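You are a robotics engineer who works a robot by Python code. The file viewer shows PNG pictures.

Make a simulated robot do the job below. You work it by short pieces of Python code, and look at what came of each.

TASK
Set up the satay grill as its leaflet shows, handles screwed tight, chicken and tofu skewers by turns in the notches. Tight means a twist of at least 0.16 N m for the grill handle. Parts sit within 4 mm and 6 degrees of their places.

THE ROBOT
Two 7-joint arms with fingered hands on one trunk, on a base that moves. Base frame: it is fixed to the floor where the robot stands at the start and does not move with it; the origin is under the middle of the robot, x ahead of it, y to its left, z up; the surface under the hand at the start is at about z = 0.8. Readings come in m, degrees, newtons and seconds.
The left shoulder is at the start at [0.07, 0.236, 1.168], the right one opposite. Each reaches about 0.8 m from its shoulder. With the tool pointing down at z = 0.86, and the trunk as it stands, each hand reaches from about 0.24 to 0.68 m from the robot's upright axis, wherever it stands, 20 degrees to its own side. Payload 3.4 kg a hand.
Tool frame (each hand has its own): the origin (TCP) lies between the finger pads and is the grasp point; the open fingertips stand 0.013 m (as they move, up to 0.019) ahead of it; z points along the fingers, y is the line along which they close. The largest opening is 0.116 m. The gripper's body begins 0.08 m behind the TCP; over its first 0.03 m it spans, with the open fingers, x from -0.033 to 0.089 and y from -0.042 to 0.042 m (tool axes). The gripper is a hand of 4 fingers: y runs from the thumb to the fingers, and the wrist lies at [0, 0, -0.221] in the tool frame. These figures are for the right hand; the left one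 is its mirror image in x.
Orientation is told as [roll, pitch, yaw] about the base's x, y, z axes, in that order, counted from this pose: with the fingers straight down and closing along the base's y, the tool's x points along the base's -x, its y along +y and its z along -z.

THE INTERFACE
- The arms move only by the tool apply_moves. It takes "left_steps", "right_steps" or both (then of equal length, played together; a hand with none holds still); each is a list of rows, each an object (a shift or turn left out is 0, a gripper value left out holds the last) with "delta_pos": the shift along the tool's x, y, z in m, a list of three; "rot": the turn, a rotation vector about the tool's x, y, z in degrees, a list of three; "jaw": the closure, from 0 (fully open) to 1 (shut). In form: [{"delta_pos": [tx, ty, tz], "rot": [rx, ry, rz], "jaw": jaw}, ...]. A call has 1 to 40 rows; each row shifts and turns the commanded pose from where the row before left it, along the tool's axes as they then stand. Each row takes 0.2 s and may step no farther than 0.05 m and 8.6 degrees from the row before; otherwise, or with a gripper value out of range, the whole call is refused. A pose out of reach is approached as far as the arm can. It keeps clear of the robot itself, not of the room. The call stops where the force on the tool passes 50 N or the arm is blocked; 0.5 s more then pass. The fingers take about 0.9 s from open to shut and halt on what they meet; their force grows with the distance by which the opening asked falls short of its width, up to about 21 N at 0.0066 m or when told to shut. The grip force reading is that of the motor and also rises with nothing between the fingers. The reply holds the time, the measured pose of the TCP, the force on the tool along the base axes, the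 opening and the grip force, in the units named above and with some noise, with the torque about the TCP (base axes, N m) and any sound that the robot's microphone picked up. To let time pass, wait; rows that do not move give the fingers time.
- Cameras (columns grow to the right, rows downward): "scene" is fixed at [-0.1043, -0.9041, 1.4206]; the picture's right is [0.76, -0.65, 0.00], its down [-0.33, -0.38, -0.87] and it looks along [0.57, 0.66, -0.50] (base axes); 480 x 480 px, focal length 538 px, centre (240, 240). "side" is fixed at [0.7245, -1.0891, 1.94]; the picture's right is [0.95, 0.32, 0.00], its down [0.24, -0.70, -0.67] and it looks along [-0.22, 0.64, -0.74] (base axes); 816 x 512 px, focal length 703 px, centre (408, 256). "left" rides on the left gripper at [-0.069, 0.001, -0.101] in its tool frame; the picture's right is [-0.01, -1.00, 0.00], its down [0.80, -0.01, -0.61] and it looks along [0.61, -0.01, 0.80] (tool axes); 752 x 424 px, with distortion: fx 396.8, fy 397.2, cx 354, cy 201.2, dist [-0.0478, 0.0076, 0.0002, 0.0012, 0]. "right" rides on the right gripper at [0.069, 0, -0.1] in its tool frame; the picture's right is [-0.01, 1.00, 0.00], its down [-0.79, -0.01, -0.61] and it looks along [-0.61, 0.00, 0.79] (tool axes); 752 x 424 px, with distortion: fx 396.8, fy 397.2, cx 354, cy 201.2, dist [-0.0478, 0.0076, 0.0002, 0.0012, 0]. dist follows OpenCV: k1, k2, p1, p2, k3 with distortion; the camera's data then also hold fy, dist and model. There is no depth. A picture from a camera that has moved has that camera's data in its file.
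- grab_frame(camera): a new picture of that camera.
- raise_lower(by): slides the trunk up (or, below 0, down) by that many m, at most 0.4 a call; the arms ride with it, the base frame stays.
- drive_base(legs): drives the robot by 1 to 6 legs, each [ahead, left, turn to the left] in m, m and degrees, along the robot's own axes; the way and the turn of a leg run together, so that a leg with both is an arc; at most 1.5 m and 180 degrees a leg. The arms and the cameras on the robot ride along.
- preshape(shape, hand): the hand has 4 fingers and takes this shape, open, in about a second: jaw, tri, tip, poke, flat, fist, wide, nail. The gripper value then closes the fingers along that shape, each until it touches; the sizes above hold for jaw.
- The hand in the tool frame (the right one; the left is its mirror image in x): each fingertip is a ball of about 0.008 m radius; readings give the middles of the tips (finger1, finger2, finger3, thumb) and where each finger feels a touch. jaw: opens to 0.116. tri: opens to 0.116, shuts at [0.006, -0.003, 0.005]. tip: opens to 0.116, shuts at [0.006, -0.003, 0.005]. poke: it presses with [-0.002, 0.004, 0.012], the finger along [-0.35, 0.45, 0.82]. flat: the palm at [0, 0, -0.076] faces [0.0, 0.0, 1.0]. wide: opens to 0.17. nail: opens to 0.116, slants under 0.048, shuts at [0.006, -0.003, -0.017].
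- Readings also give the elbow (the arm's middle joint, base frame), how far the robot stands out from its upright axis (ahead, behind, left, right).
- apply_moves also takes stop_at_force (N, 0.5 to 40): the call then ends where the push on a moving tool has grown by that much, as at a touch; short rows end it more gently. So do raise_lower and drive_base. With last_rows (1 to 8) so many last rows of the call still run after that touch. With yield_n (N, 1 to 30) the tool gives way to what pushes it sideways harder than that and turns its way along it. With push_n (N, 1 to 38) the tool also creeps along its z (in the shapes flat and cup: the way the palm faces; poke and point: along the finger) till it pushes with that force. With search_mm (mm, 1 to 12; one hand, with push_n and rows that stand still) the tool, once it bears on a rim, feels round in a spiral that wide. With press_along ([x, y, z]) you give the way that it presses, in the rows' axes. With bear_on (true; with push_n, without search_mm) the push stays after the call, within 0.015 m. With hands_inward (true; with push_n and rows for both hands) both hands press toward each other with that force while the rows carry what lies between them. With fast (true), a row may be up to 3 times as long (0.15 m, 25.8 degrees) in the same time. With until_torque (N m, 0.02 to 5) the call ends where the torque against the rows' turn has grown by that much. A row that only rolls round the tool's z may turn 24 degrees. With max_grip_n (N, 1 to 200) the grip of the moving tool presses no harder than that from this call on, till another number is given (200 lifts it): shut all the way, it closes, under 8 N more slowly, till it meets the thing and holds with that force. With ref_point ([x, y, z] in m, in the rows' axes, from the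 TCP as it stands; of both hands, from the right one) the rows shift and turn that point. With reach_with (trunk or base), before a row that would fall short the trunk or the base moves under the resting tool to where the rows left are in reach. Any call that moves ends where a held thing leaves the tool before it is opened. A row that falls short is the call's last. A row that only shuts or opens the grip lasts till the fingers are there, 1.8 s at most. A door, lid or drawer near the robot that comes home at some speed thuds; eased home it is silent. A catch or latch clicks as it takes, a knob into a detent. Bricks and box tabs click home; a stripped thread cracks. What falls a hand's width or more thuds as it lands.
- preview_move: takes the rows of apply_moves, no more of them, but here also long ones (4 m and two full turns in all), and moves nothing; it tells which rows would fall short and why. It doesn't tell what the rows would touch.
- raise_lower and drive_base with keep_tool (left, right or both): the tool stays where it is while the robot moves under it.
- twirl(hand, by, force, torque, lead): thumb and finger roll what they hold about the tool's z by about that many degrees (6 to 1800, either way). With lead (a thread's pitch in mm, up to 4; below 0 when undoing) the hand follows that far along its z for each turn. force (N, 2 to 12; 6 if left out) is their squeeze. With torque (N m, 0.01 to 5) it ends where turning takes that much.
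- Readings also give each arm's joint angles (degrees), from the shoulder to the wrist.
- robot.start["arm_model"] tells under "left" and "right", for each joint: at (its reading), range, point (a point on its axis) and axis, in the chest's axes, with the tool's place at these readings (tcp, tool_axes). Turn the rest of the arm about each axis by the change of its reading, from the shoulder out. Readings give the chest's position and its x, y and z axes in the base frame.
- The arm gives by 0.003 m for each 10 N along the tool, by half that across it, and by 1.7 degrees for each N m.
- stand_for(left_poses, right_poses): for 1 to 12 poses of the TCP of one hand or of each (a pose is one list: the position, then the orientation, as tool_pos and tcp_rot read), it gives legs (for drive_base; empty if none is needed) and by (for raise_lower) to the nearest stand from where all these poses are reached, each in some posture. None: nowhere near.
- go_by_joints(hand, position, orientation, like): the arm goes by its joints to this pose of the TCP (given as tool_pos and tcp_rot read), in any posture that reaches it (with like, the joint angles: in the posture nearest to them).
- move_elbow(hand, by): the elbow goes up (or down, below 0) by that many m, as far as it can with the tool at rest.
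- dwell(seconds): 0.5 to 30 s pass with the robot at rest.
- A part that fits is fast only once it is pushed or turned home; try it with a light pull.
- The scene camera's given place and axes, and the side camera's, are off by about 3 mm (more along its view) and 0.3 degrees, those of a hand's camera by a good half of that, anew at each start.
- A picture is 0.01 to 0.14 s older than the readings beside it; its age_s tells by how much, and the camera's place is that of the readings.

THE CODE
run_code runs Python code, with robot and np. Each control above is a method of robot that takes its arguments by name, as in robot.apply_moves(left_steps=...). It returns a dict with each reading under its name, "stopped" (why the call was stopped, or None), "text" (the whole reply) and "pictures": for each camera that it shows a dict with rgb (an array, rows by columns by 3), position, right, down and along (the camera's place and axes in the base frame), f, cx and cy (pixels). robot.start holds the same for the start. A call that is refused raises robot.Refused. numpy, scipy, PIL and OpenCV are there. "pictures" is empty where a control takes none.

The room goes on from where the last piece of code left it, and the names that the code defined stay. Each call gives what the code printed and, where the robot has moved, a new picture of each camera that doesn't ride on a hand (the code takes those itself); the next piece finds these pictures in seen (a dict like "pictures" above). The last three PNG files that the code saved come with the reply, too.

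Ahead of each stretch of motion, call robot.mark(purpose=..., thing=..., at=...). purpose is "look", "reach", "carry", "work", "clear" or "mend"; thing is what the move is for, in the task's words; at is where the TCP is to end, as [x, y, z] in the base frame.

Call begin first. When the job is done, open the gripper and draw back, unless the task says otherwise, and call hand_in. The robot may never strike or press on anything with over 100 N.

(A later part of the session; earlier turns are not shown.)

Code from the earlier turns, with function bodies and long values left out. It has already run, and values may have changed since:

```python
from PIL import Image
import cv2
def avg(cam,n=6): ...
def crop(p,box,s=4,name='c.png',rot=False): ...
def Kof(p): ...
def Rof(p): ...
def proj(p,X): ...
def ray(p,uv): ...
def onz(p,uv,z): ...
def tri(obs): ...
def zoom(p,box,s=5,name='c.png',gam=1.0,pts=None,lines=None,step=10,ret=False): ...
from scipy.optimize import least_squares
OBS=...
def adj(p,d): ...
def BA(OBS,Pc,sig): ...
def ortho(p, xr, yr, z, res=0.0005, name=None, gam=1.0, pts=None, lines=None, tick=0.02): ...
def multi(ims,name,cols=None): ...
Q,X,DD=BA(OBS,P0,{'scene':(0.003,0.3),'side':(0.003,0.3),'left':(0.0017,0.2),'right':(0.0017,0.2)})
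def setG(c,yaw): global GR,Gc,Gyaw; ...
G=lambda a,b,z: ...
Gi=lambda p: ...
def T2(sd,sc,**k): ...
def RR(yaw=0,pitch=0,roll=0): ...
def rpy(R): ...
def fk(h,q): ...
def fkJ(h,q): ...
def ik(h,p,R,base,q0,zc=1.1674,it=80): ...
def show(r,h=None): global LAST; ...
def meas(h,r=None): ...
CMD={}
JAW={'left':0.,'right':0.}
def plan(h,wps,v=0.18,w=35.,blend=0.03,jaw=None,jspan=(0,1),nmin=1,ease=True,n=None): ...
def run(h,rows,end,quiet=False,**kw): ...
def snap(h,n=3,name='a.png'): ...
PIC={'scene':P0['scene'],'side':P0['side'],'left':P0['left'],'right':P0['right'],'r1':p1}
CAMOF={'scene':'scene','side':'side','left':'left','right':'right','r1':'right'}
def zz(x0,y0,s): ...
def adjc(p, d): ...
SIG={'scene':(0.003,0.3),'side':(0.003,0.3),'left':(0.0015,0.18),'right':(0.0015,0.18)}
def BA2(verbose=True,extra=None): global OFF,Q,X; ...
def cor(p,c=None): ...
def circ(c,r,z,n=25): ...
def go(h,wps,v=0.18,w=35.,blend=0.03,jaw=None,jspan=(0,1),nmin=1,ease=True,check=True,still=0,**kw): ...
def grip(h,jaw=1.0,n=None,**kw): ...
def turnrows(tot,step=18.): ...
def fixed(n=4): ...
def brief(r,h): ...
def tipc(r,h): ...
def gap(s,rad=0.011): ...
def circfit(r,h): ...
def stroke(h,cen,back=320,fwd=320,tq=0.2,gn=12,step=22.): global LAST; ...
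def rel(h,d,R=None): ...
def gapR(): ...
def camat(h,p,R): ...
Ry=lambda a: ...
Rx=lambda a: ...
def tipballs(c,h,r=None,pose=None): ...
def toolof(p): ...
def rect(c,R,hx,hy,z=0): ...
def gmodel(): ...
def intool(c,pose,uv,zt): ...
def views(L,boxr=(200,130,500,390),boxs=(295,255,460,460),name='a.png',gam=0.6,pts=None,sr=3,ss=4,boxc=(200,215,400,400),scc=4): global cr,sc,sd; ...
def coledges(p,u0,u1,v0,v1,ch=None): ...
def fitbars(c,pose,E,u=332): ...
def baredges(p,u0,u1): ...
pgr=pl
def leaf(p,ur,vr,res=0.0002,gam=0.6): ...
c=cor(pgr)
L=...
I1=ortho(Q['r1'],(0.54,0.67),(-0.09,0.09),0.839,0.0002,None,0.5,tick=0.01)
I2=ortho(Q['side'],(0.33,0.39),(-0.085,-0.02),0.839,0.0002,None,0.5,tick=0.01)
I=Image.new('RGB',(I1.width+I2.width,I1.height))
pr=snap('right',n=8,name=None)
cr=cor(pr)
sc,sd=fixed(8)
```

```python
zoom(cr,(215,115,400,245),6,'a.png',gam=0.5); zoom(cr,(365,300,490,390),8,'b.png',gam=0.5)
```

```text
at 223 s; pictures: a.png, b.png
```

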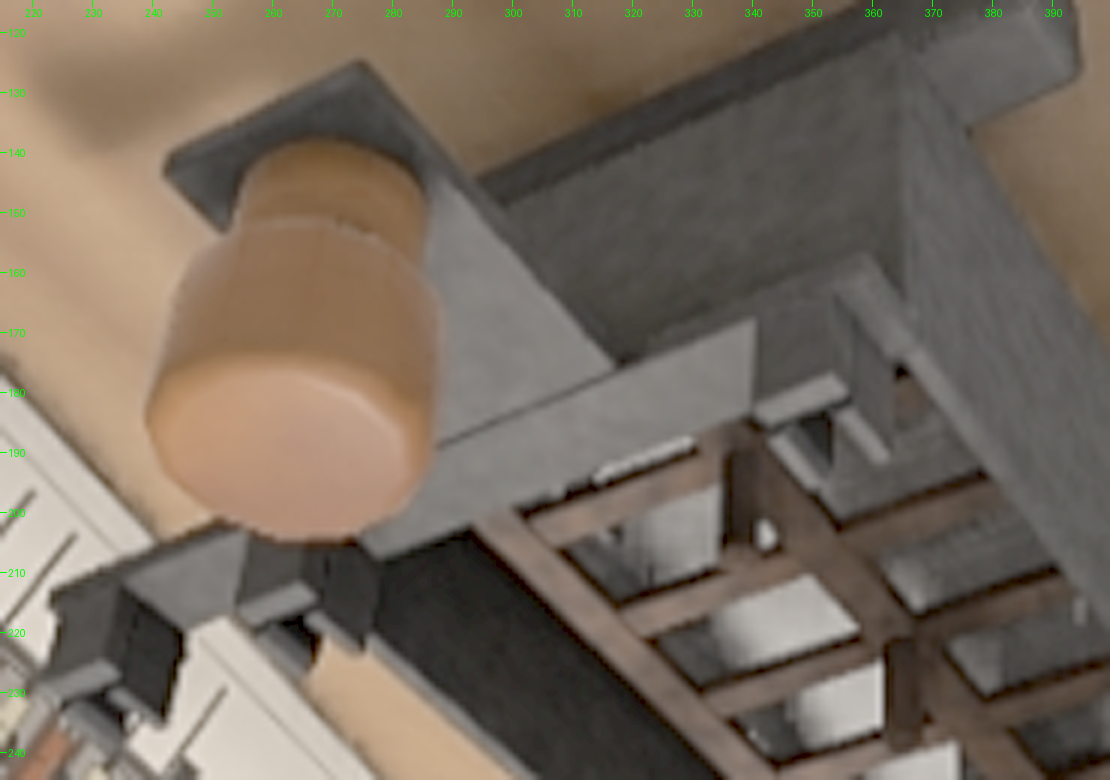

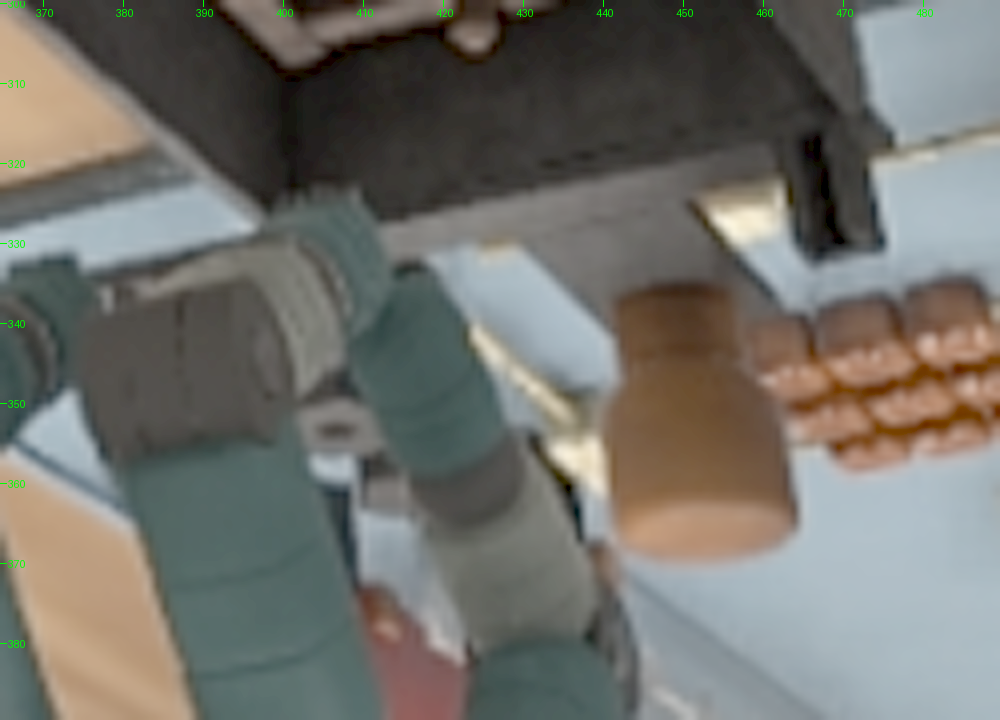

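```python
OBS['slot_nR']['r2']=(347.9,181.0); OBS['slot_mR']['r2']=(260.5,215.5); OBS['slot_fR']['r2']=(227.3,228.2)
OBS['slot_nL']['r2']=(470.3,331.8); OBS['coalC']['r2']=(406.8,353.2)
OBS['earR_n']['r2']=(275.2,128.2); OBS['earR_f']['r2']=(242.3,143.5)
oldOFF={k:v.copy() for k,v in OFF.items()}
import inspect
def extra(off,Xd):
    # the fingers fix the hand cameras' sideways offset; pins are 55 mm apart
    r=[(off['left'][0]-0.00015)/0.0003,(off['right'][0]+0.0001)/0.0003]
    r+=[(np.linalg.norm(Xd['pin2']-Xd['pin-2'])-0.22)/0.0005]
    return np.array(r)
_ls=least_squares
def BA3():
    global OFF,Q,X
    cams=list(SIG); names=[n for n in OBS if len(OBS[n])>1]
    hp=[k for k in PIC if CAMOF[k] in('left','right')]
    X0=np.array([tri([(PIC[c],uv) for c,uv in OBS[n].items()])[0] for n in names])
    idx={k:[(i,OBS[n][k]) for i,n in enumerate(names) if k in OBS[n]] for k in PIC}
    nc=6*len(cams); nh=6*len(hp)
    def mk(x):
        off={c:x[6*i:6*i+6] for i,c in enumerate(cams)}
        return off,{k:adjc(PIC[k],off[CAMOF[k]]+(x[nc+6*hp.index(k):nc+6*hp.index(k)+6] if k in hp else 0)) for k in PIC}
    def res(x):
        off,Qq=mk(x); Xx=x[nc+nh:].reshape(-1,3); r=[]
        for k in PIC:
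            if idx[k]: r.append(((proj(Qq[k],Xx[[i for i,_ in idx[k]]])-np.array([u for _,u in idx[k]]))/0.4).ravel())
        for c in cams: r.append(np.r_[off[c][:3]/(SIG[c][0]*np.array([1,1,2])),off[c][3:]/np.radians(SIG[c][1])])
        r.append((x[nc:nc+nh].reshape(-1,6)/np.array([.0008]*3+[np.radians(.07)]*3)).ravel())
        r.append(extra(off,dict(zip(names,Xx))))
        return np.concatenate(r)
    s=least_squares(res,np.r_[np.zeros(nc+nh),X0.ravel()],loss='soft_l1',x_scale=0.01)
    OFF,Q=mk(s.x); X=dict(zip(names,s.x[nc+nh:].reshape(-1,3)))
    for c in cams: print(c,OFF[c][:3]*1000,np.degrees(OFF[c][3:]))
    for i,k in enumerate(hp): print(' ',k,s.x[nc+6*i:nc+6*i+3]*1000)
BA3()
d=X['studL']-X['studR']; setG((X['studL']+X['studR'])/2,-np.degrees(np.arctan2(d[0],d[1]))); Rg=RR(Gyaw); print(Gc,Gyaw)
for n in X:
    if n[:3] in('pin','slo','led','flo'): print(n,np.round(Gi(X[n])*1000,1),[(c_,np.round(proj(Q[c_],X[n])[0]-uv,1).tolist()) for c_,uv in OBS[n].items() if np.abs(proj(Q[c_],X[n])[0]-uv).max()>0.6])
    elif n[0] in 'ct': print(n,np.round(X[n]*1000,1))
```

```text
scene [-0.8298 -0.5104  0.8959] [ 0.0731 -0.1517  0.1497]
side [-0.2909 -0.2502 -6.0593] [-0.1394 -0.0241 -0.1635]
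left [ 0.2236 -0.8719  3.7116] [ 0.0195  0.1735 -0.0208]
right [-0.0511  0.7737  0.5665] [ 0.2112 -0.0556  0.1352]
  left [ 0.6486  0.0182 -0.2063]
  right [0.0301 0.7876 0.035 ]
  r1 [ 0.239  -0.4881 -0.6787]
  l2 [ 0.0678 -0.2431  0.4112]
  r2 [0.0698 0.0511 0.6893]
[ 0.4297 -0.4156  0.    ] -1.768603953814332
coal1 [361.3 -53.2 838.5]
coalA [570.2  53.1 837.1]
coalB [570.4  -2.  837.6]
coalC [570.8 -57.2 837.6]
coalD [635.2  53.5 837.5]
c1L [330.2  65.5 818.7]
c1S [515.2  68.1 818.5]
c2L [330.6  34.4 818.6]
c2S [515.2  35.6 819.1]
c3L [330.9   2.4 818.1]
t1L [331.1 -94.3 819.2]
t1S [516.5 -92.6 818.5]
c4S [ 421.4 -128.6  817.7]
c4L [ 606.  -127.5  819.5]
t2S [539.8 108.3 817.5]
t2L [535.3 -78.3 818.3]
t3L [456.1 314.8 818.4]
t3S [457.6 130.3 818.1]
floor_fL [ 49.6 139.3 827.6] []
ledge_fL [ 50.1 140.  846.8] []
slot_nL [-41.9 162.  903.4] []
slot_mL [ 43.4 162.9 901.3] []
slot_fL [ 80.3 163.2 901.6] []
slot_nR [ -42.2 -162.5  901.7] []
slot_mR [  43.3 -163.4  903. ] []
slot_fR [  80.7 -163.3  902.8] [('side', [0.2, 0.7]), ('r2', [0.6, -0.1])]
c3S [514.9   3.4 819.9]
pin2 [  0.3 110.8 875. ] []
pin1 [  0.2  55.7 874.2] [('scene', [0.6, 0.0])]
pin0 [ -0.1   0.9 873.7] []
pin-1 [ -0.7 -54.4 872.7] [('scene', [-0.4, 1.3])]
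pin-2 [  -1.3 -110.6  871.5] [('r2', [0.1, 0.6]), ('side', [-0.2, 0.6])]
at 223 s; pictures: none, as the robot has not moved
```

```python
robot.mark(purpose='reach',thing='charcoal briquette',at=[0.571,-0.057,0.8355])
r=robot.preshape(shape='jaw',hand='left'); LAST=r; JAW['left']=0
def hole(c,guess,win=22):
    uv=proj(c,guess)[0]; u0,v0=int(round(uv[0])),int(round(uv[1]))
    g=c['rgb'].astype(float).mean(2); g=cv2.GaussianBlur(g,(0,0),1)
    y0,x0=max(v0-win,0),u0-win; sub=g[y0:v0+win+1,x0:u0+win+1]
    thr=(np.percentile(sub,5)+np.percentile(sub,70))/2
    n,lab,st,cen=cv2.connectedComponentsWithStats((sub<thr).astype(np.uint8))
    k=1+np.argmin([np.hypot(cen[i][0]+x0-uv[0],cen[i][1]+y0-uv[1])+(1e3 if st[i][4]<60 else 0) for i in range(1,n)])
    return np.array([cen[k][0]+x0,cen[k][1]+y0]),st[k]
def hexa(cx,z,yaw=0,r=0.0196): t=np.radians(np.arange(7)*60+yaw); return np.c_[cx[0]+r*np.cos(t),cx[1]+r*np.sin(t),np.full(7,z)]
ZC=0.8376
co=X['coalC']
p0=CMD['left'][0]
r=go('left',[((p0[0]+0.03,p0[1]+0.08,0.975),RR(20)),((co[0],co[1],0.95),RR(80)),((co[0],co[1],0.865),RR(90.7))],v=0.2,w=42,blend=0.04,jaw=0.76,jspan=(0.1,0.8),still=2)
pl=snap('left',name=None); c=cor(pl); pt,Rt=toolof(pl); print(pt,rpy(Rt))
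uv,st=hole(c,[co[0],co[1],ZC],30); hw=onz(c,[uv],ZC); print(uv,st,hw,hw-pt)
zoom(c,(200,0,510,320),3,'a.png',gam=0.6,lines=[hexa(hw,ZC,0.7)]+tipballs(c,'left',pose=(pt,Rt)),pts=[hw],step=20)
```

```text
left pos [0.5705, -0.0564, 0.8662] rot [-0.4, 0.1, 90.9] F [-0.8, 0.4, 0.4] T [-0.01, -0.02, -0.02] w 0.0269 gf 0.1
  tips [[-0.0198, 0.0216, 0.005], [0.0183, 0.0217, 0.0052], [0.0194, -0.0224, 0.0059], [-0.0198, -0.022, 0.0053]] q [66.1, 62.1, -73.5, 90.6, -101.3, 84.8, 38.4]
  clock 228.3 stopped None {'left_mean force': [0.26, -0.06, -0.23], 'right_mean force': [0.01, -0.35, 0.09], "left joints allow a turn about the tool's z of": [210.0, -130.0]}
  err mm [-0.3279  0.788   1.2   ] deg [-0.0944 -0.4014  0.2003]
[ 0.5705 -0.058   0.8659] [-0.374   0.2406 90.7902]
[352.6655 132.1973] [ 17  14  29  26 583] [ 0.571  -0.0558  0.8376] [ 0.0004  0.0022 -0.0283]
at 228 s; pictures: scene, side, a.png
```

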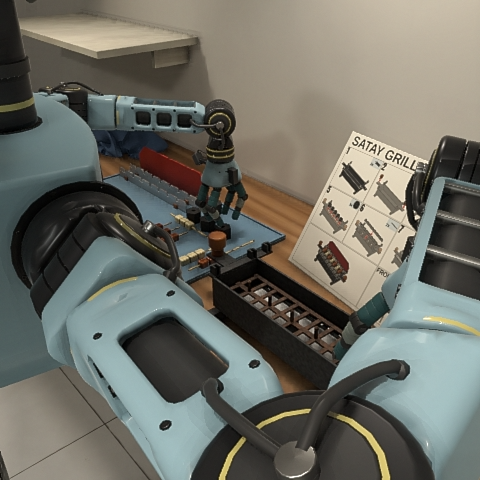

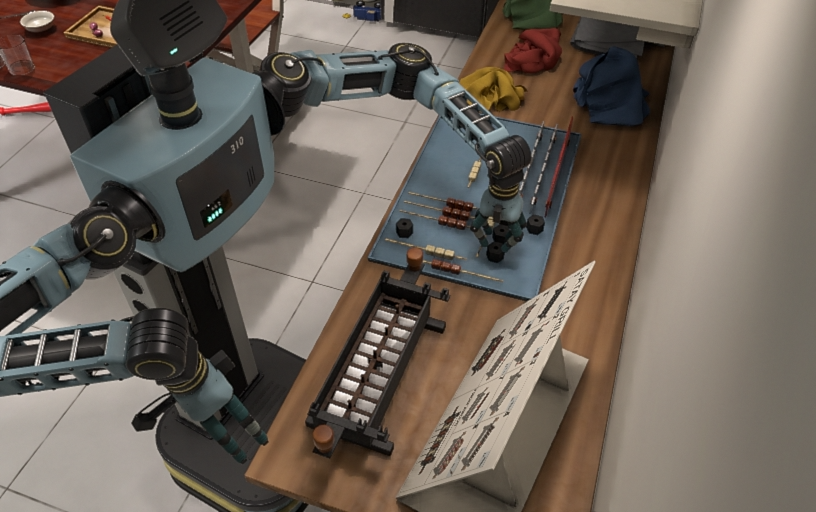

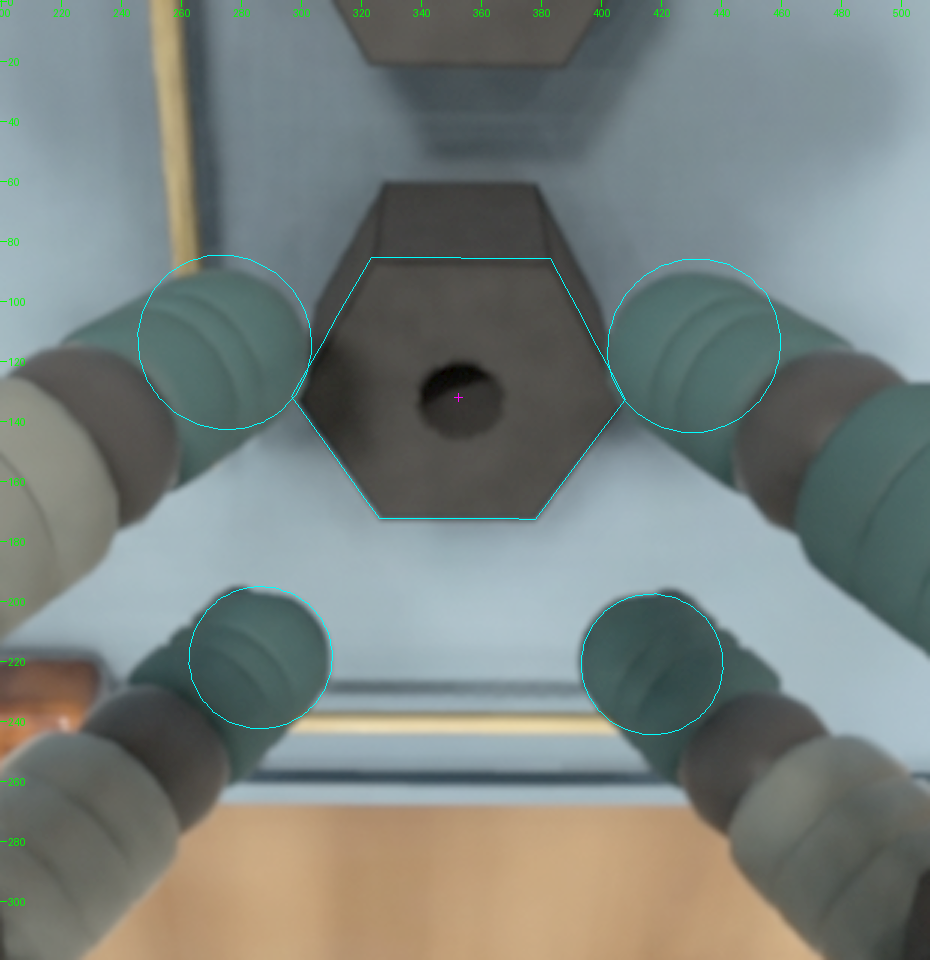

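```python
r=go('left',[rel('left',(0.0003,0.001,-0.0305))],v=0.07)
r=grip('left',1.0,9)
pl=snap('left',name=None); c=cor(pl); pt,Rt=toolof(pl); print(pt,rpy(Rt))
uv,st=hole(c,[pt[0],pt[1],ZC],34); hw=onz(c,[uv],ZC); print(uv,st,hw,Rt.T@(hw-pt),circfit(r,'left'))
zoom(c,(200,0,510,320),3,'a.png',gam=0.6,lines=[hexa(hw,ZC,0.7)],pts=[hw],step=20)
```

```text
left pos [0.5705, -0.0559, 0.8349] rot [-0.4, 0.1, 90.9] F [0.7, -0.9, 0.0] T [0.01, 0.03, -0.01] w 0.0269 gf 0.2
  tips [[-0.0198, 0.0216, 0.005], [0.0183, 0.0217, 0.0052], [0.0194, -0.0224, 0.0059], [-0.0198, -0.022, 0.0053]] q [63.3, 60.8, -74.7, 88.3, -102.8, 81.0, 37.6]
  clock 229.6 stopped None {"left joints allow a turn about the tool's z of": [210.0, -130.0]}
  err mm [-0.6279  0.288   0.4   ] deg [-0.0944 -0.4014  0.2003]
left pos [0.5698, -0.0564, 0.8354] rot [-0.4, 0.1, 90.9] F [-0.5, 0.1, 3.8] T [0.01, -0.02, 0.0] w 0.012 gf 0.0
  tips [[-0.019, 0.0124, 0.0069], [0.0191, 0.0177, 0.0035], [0.0191, -0.0149, 0.0062], [-0.019, -0.0163, 0.0036]] q [63.3, 60.8, -74.6, 88.3, -102.8, 81.0, 37.7]
  clock 230.9 stopped None {'left_mean force': [0.01, -0.16, 0.5], 'left_touch': [[-0.0129, 0.0111, 0.006], None, [0.0131, -0.013, 0.0064], [-0.0116, -0.012, 0.0046]], 'right_mean force': [0.09, 0.15, -0.02], "left joints allow a turn about the tool's z of": [210.0, -130.0]}
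  err mm [-1.3279 -0.212   0.9   ] deg [-0.0944 -0.4014  0.2003]
[ 0.5703 -0.0565  0.8359] [-0.3895  0.1901 90.9255]
[351.7985 182.1044] [ 17  15  36  29 814] [ 0.5703 -0.0549  0.8376] [-0.0016 -0.0001 -0.0017] (array([ 0.0008, -0.0001]), 0.0245386574573207)
at 231 s; pictures: scene, side, a.png
```

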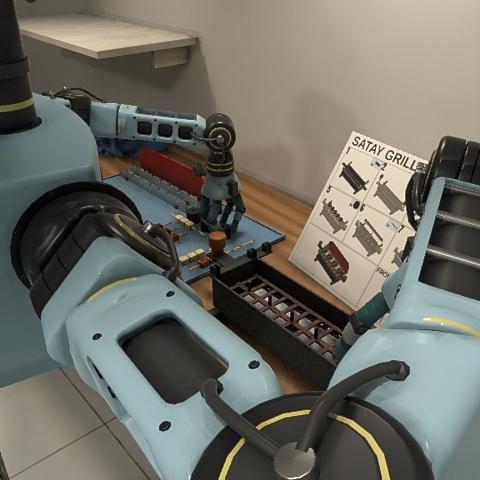

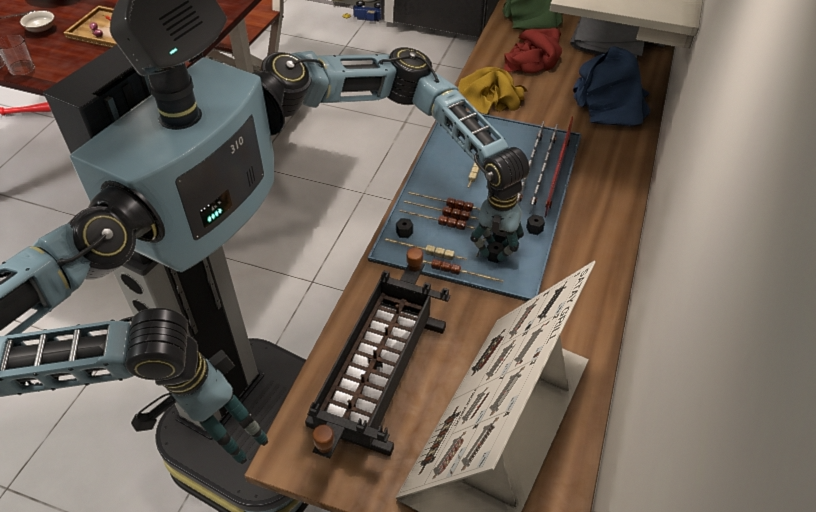

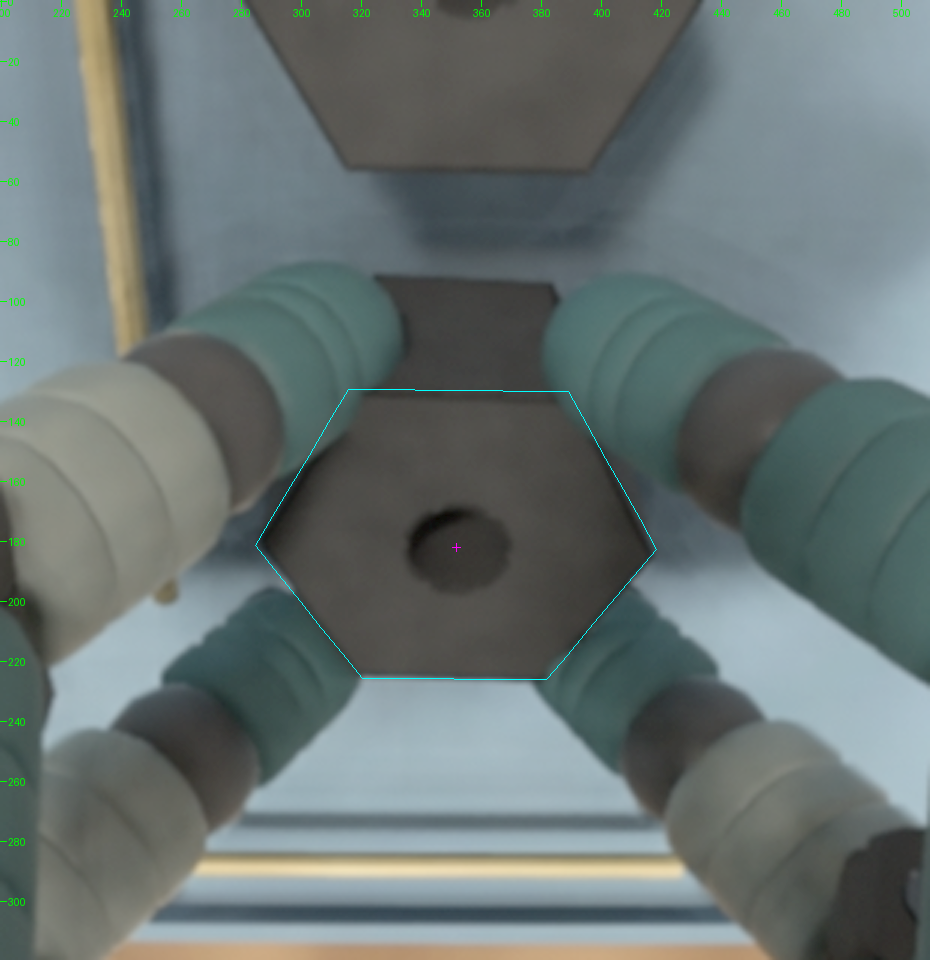

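```python
r=run('left',[{'jaw':1.0}]*3,CMD['left'])
robot.mark(purpose='carry',thing='charcoal briquette',at=G(0,-0.11,0.88).tolist())
r=go('left',[rel('left',(0,0,0.03))],v=0.06,still=2)
pl=snap('left',name=None); c=cor(pl); pt,Rt=toolof(pl); print(pt,rpy(Rt))
zoom(c,(240,60,470,280),4,'a.png',gam=0.6,step=20)
```

```text
left pos [0.5699, -0.0566, 0.835] rot [-0.4, 0.1, 90.9] F [-0.3, -0.4, 2.9] T [0.0, 0.0, 0.01] w 0.0101 gf 9.1
  tips [[-0.0186, 0.0122, 0.0072], [0.0195, 0.0134, 0.0033], [0.0187, -0.0139, 0.0068], [-0.019, -0.0122, 0.0025]] q [63.3, 60.8, -74.6, 88.3, -102.8, 81.0, 37.6]
  clock 232.0 stopped None {'left_mean force': [0.08, 0.14, 2.82], 'left_touch': [[-0.0132, 0.0103, 0.0067], [0.0137, 0.0107, 0.0027], [0.014, -0.0122, 0.0066], [-0.0136, -0.009, 0.0034]], 'right_mean force': [0.19, -0.24, -0.08], "left joints allow a turn about the tool's z of": [210.0, -130.0]}
  err mm [-1.2279 -0.412   0.5   ] deg [-0.0944 -0.4014  0.2003]
left pos [0.5712, -0.0564, 0.865] rot [-0.4, 0.1, 90.9] F [0.3, -0.2, 0.3] T [0.02, 0.01, -0.01] w 0.0101 gf 8.7
  tips [[-0.0186, 0.0122, 0.0072], [0.0195, 0.0134, 0.0033], [0.0187, -0.0139, 0.0068], [-0.0194, -0.0136, 0.0028]] q [65.7, 62.1, -73.1, 90.5, -101.4, 84.8, 38.2]
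  clock 233.5 stopped None {'left_mean force': [-0.2, -0.03, -0.01], 'left_touch': [[-0.0138, 0.01, 0.007], [0.0144, 0.011, 0.0027], [0.0145, -0.0122, 0.006], [-0.0143, -0.0086, 0.0036]], 'right_mean force': [0.19, 0.1, -0.29], "left joints allow a turn about the tool's z of": [210.0, -130.0]}
  err mm [ 0.0721 -0.212   0.5   ] deg [-0.0944 -0.4014  0.2003]
[ 0.57   -0.0569  0.8643] [-0.2939  0.1737 90.9145]
at 234 s; pictures: scene, side, a.png
```

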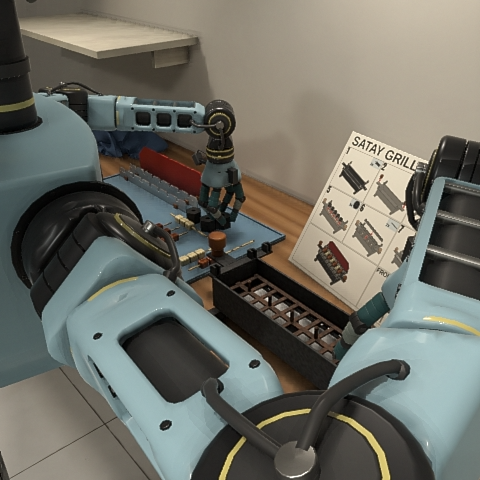

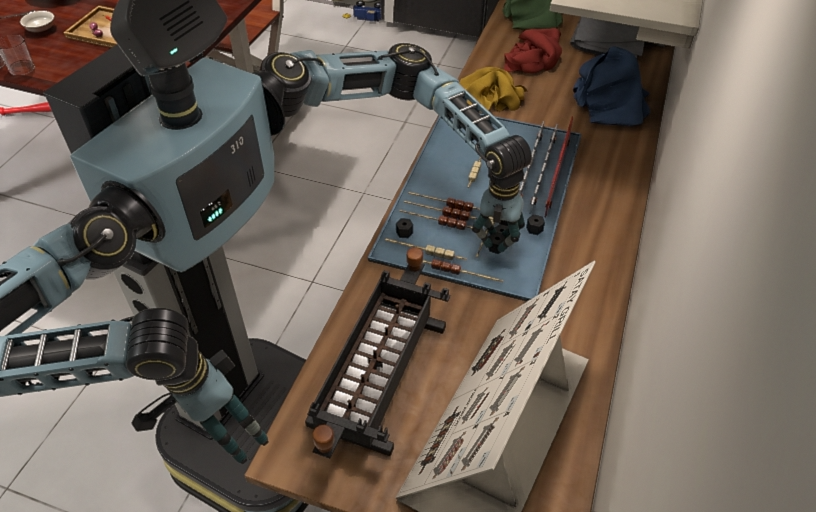

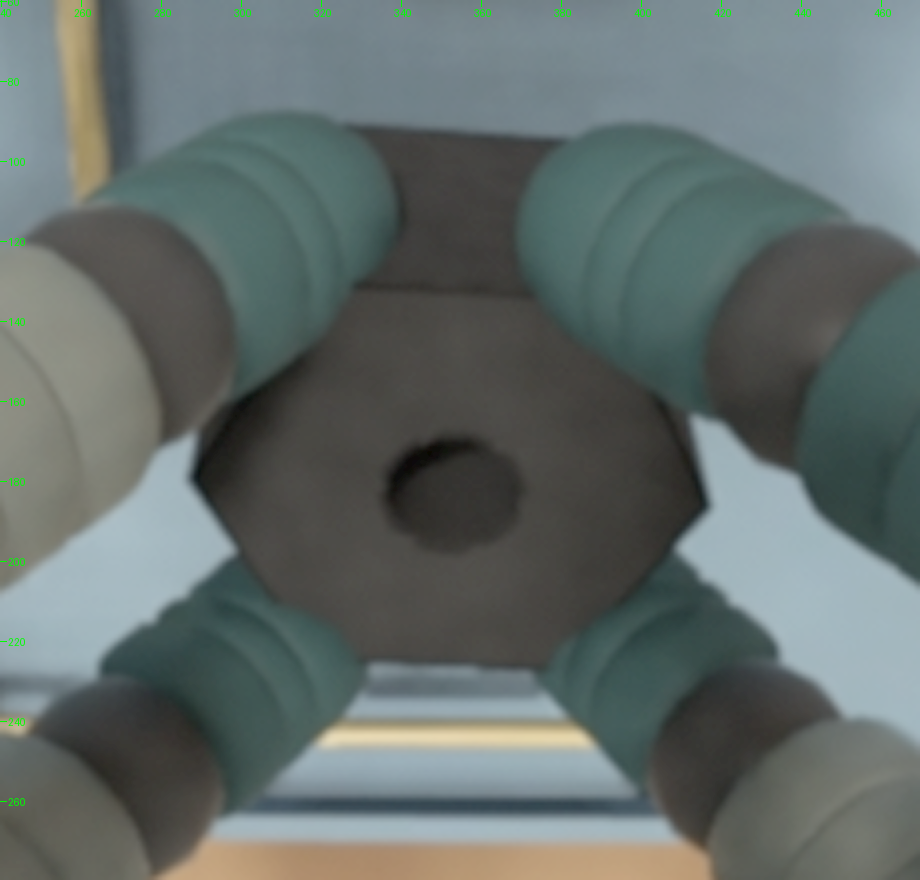

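```python
def coal_in_hand(c,pose,vl,vr):
    # top-face height from the known corner distance, centre and turn
    f=lambda z:np.linalg.norm(np.diff(intool(c,pose,[vl,vr],z),axis=0))
    zt=-0.001; e=intool(c,pose,[vl,vr],zt); d=pose[1]@(e[1]-e[0])
    return e.mean(0),np.degrees(np.arctan2(d[1],d[0]))-(rpy(pose[1])[2]-90),f(zt)
print(coal_in_hand(c,(pt,Rt),(287.5,179.5),(416.5,186)), intool(c,(pt,Rt),[(353,183)],-0.001))
PIN={k:G(0.0003*k-0.0003,0.0552*k+0.0005,0) for k in range(-2,3)}
def carry_coal(k,e,dyaw,via=None):
    Rp=RR(Gyaw+90-dyaw); tgt=PIN[k]+[0,0,0.909]-Rp@np.r_[e[:2],0]
    robot.mark(purpose='carry',thing='charcoal briquette',at=[tgt[0],tgt[1],0.88])
    p0=CMD['left'][0]
    wps=[((p0[0],p0[1],0.90),None),(via or (0.49,-0.20,0.985),None),((tgt[0],tgt[1],0.965),Rp),(tgt,Rp)]
    r=go('left',wps,v=0.18,w=42,blend=0.035,still=2)
    pl=snap('left',name=None); pt,Rt=toolof(pl); print('off target',(pt-tgt)*1000,rpy(Rt))
    return pl,tgt
def pinlines(): return [circ(PIN[k],0.0032,z) for k in PIN for z in(0.854,0.872)]
def coalviews(pl,k,e):
    pt,Rt=toolof(pl); cc=pt+Rt@np.r_[e[:2],0]
    L=pinlines()+[hexa(cc,pt[2]-0.0255,Gyaw)]+[[G(s*0.0395,-0.146,0.854),G(s*0.0395,0.146,0.854)] for s in(-1,1)]
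    pr=snap('right',name=None); cr=cor(pr); sc,sd=fixed(3)
    u,v=proj(cr,PIN[k]+[0,0,0.885])[0].astype(int); u2,v2=proj(sd,PIN[k]+[0,0,0.885])[0].astype(int)
    ims=[zoom(cor(pl),(200,0,510,400),2,gam=0.55,lines=L,step=40,ret=True),zoom(cr,(u-45,v-55,u+45,v+45),7,gam=0.55,lines=L,ret=True),zoom(sd,(u2-30,v2-35,u2+30,v2+35),10,gam=0.55,lines=L,ret=True)]
    multi(ims,'a.png')
e=np.array([-0.0008,-0.0002])
pl,tgt=carry_coal(-2,e,-3.0); coalviews(pl,-2,e)
```

```text
(array([-0.0009, -0.0002, -0.001 ]), -2.8833162976866724, 0.03818826718471776) [[-0.0008 -0.0004 -0.001 ]]
left pos [0.425, -0.5265, 0.908] rot [-0.5, -0.1, 91.4] F [-0.5, -0.8, -0.3] T [0.0, 0.01, 0.04] w 0.0097 gf 8.8
  tips [[-0.0185, 0.0108, 0.0067], [0.0195, 0.0134, 0.0033], [0.0193, -0.0134, 0.0064], [-0.0194, -0.0123, 0.0029]] q [80.7, -12.2, -86.6, 63.2, -101.1, 90.6, 86.6]
  clock 239.3 stopped None {'left_mean force': [0.0, -0.05, -0.39], 'left_touch': [[-0.0133, 0.0092, 0.0069], [0.0147, 0.0111, 0.0033], [0.0145, -0.0113, 0.006], [-0.0141, -0.0092, 0.0029]], 'right_mean force': [0.0, 0.02, 0.01], "left joints allow a turn about the tool's z of": [250.0, -90.0]}
  err mm [-0.2667 -0.2852 -1.    ] deg [ 0.1115 -0.4976  0.1682]
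off target [-0.0393 -1.8446  0.8447] [-0.4736 -0.0529 91.2415]
at 239 s; pictures: scene, side, a.png
```

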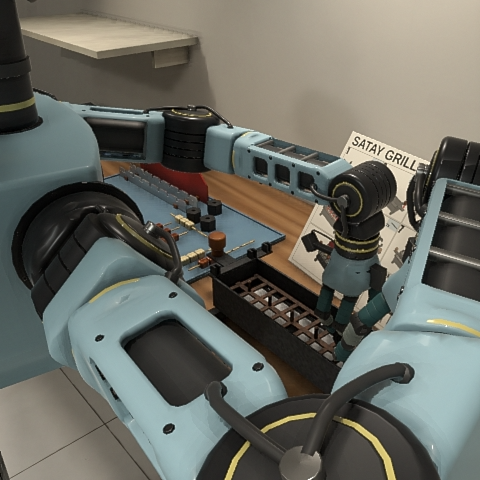

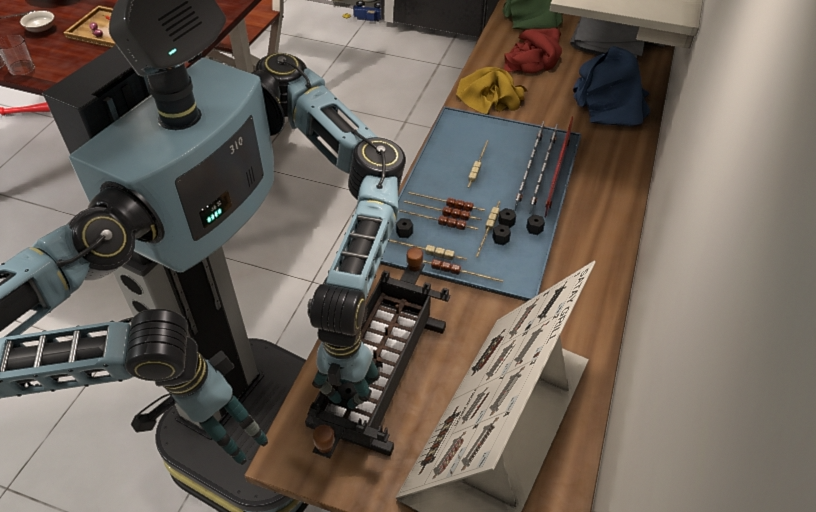

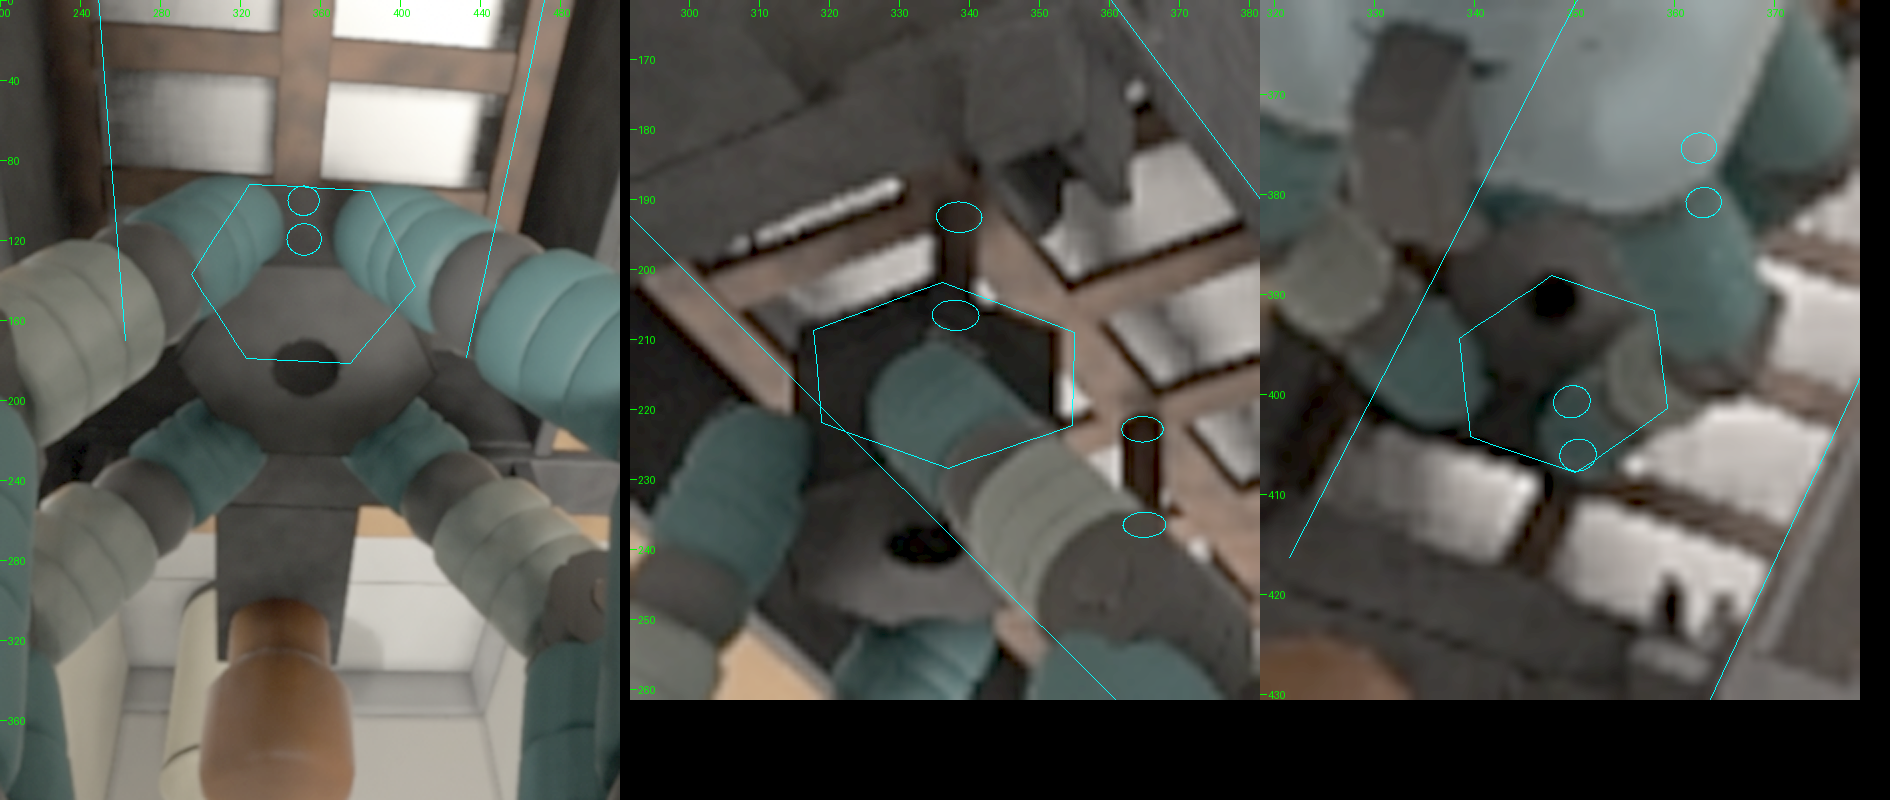

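```python
def grate_off(pl,k,show_=None):
    """offset of the grate as the left camera sees it, in grill axes (a,b), from the occluding top edges"""
    c=cor(pl); im=c['rgb'].astype(np.float32); br=cv2.GaussianBlur((im[...,0]-im[...,2])/(im.sum(2)+20),(0,0),0.7)
    def samp(P):
        uv=proj(c,P).astype(np.float32); return cv2.remap(br,uv[None,:,0],uv[None,:,1],cv2.INTER_LINEAR)[0]
    Z=0.854; b0=0.0552*k+0.0005; a0=0.0003*k-0.0003
    s=np.arange(-0.012,0.012,0.0001); out={}
    prof=np.mean([samp([G(a0+t,b0+bb,Z) for t in s]) for bb in np.arange(0.011,0.018,0.001)],0)
    thr=(prof.max()+np.percentile(prof,10))/2; on=s[prof>thr]; out['a']=(on.min()+on.max())/2; out['w']=on.max()-on.min()
    prof2=np.mean([samp([G(a0+aa,b0+0.0276+t,Z) for t in s]) for aa in(-0.025,-0.02,-0.015,0.015,0.02,0.025)],0)
    thr=(prof2.max()+np.percentile(prof2,10))/2; on=s[prof2>thr]; out['b']=on.min()+0.00365; out['wb']=on.max()-on.min()
    return out
o=grate_off(pl,-2); print(o)
def coal_corr(pl,k,e):
    o=grate_off(pl,k); pt,Rt=toolof(pl); cc=pt+Rt@np.r_[e[:2],0.0255]
    d=PIN[k]+GR@np.array([o['a'],o['b'],0])-cc; d[2]=0; print('grate seen',{n:round(v*1000,1) for n,v in o.items()},'corr',d*1000); return d
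d=coal_corr(pl,-2,e)
```

```text
{'a': -0.001950000000000061, 'w': 0.009099999999999945, 'b': 4.999999999994896e-05, 'wb': 0.007799999999999953}
grate seen {'a': -2.0, 'w': 9.1, 'b': 0.0, 'wb': 7.8} corr [-2.1182  1.9266  0.    ]
at 239 s; pictures: none, as the robot has not moved
```

```python
r=go('left',[rel('left',(d[0],d[1]+0.0003,-0.005)),rel('left',(d[0],d[1]+0.0003,-0.034))],v=0.025,blend=0.002,ease=False,stop_at_force=2.5)
pl=snap('left',name=None); print(toolof(pl)[0]); coalviews(pl,-2,e)
```

```text
left pos [0.4243, -0.5247, 0.8796] rot [-0.5, -0.1, 91.4] F [-0.7, 0.2, 0.9] T [-0.01, 0.04, -0.03] w 0.0097 gf 9.2
  tips [[-0.0192, 0.0111, 0.0057], [0.0195, 0.0134, 0.0033], [0.0193, -0.0134, 0.0064], [-0.0194, -0.0123, 0.0029]] q [77.9, -11.9, -89.0, 63.0, -102.7, 87.6, 86.5]
  clock 241.5 stopped stopped in row 7 (left hand): the force on the tool changed by as much as was asked; the commanded pose now lies on the row's line, as far along as the tool got {'left_touch': [[-0.0142, 0.0094, 0.0061], [0.0135, 0.0114, 0.0032], [0.0133, -0.0113, 0.0059], [-0.0143, -0.0096, 0.0029]], "left joints allow a turn about the tool's z of": [250.0, -90.0], 'stopped in row 7 (left hand)': "the force on the tool changed by as much as was asked; the commanded pose now lies on the row's line, as far along as the tool got"}
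  text: ["left joints allow a turn about the tool's z of: [250.0, -90.0]", "stopped in row 7 (left hand): the force on the tool changed by as much as was asked; the commanded pose now lies on the row's line, as far along as the tool got"]
[ 0.4243 -0.5252  0.8795]
at 242 s; pictures: scene, side, a.png
```

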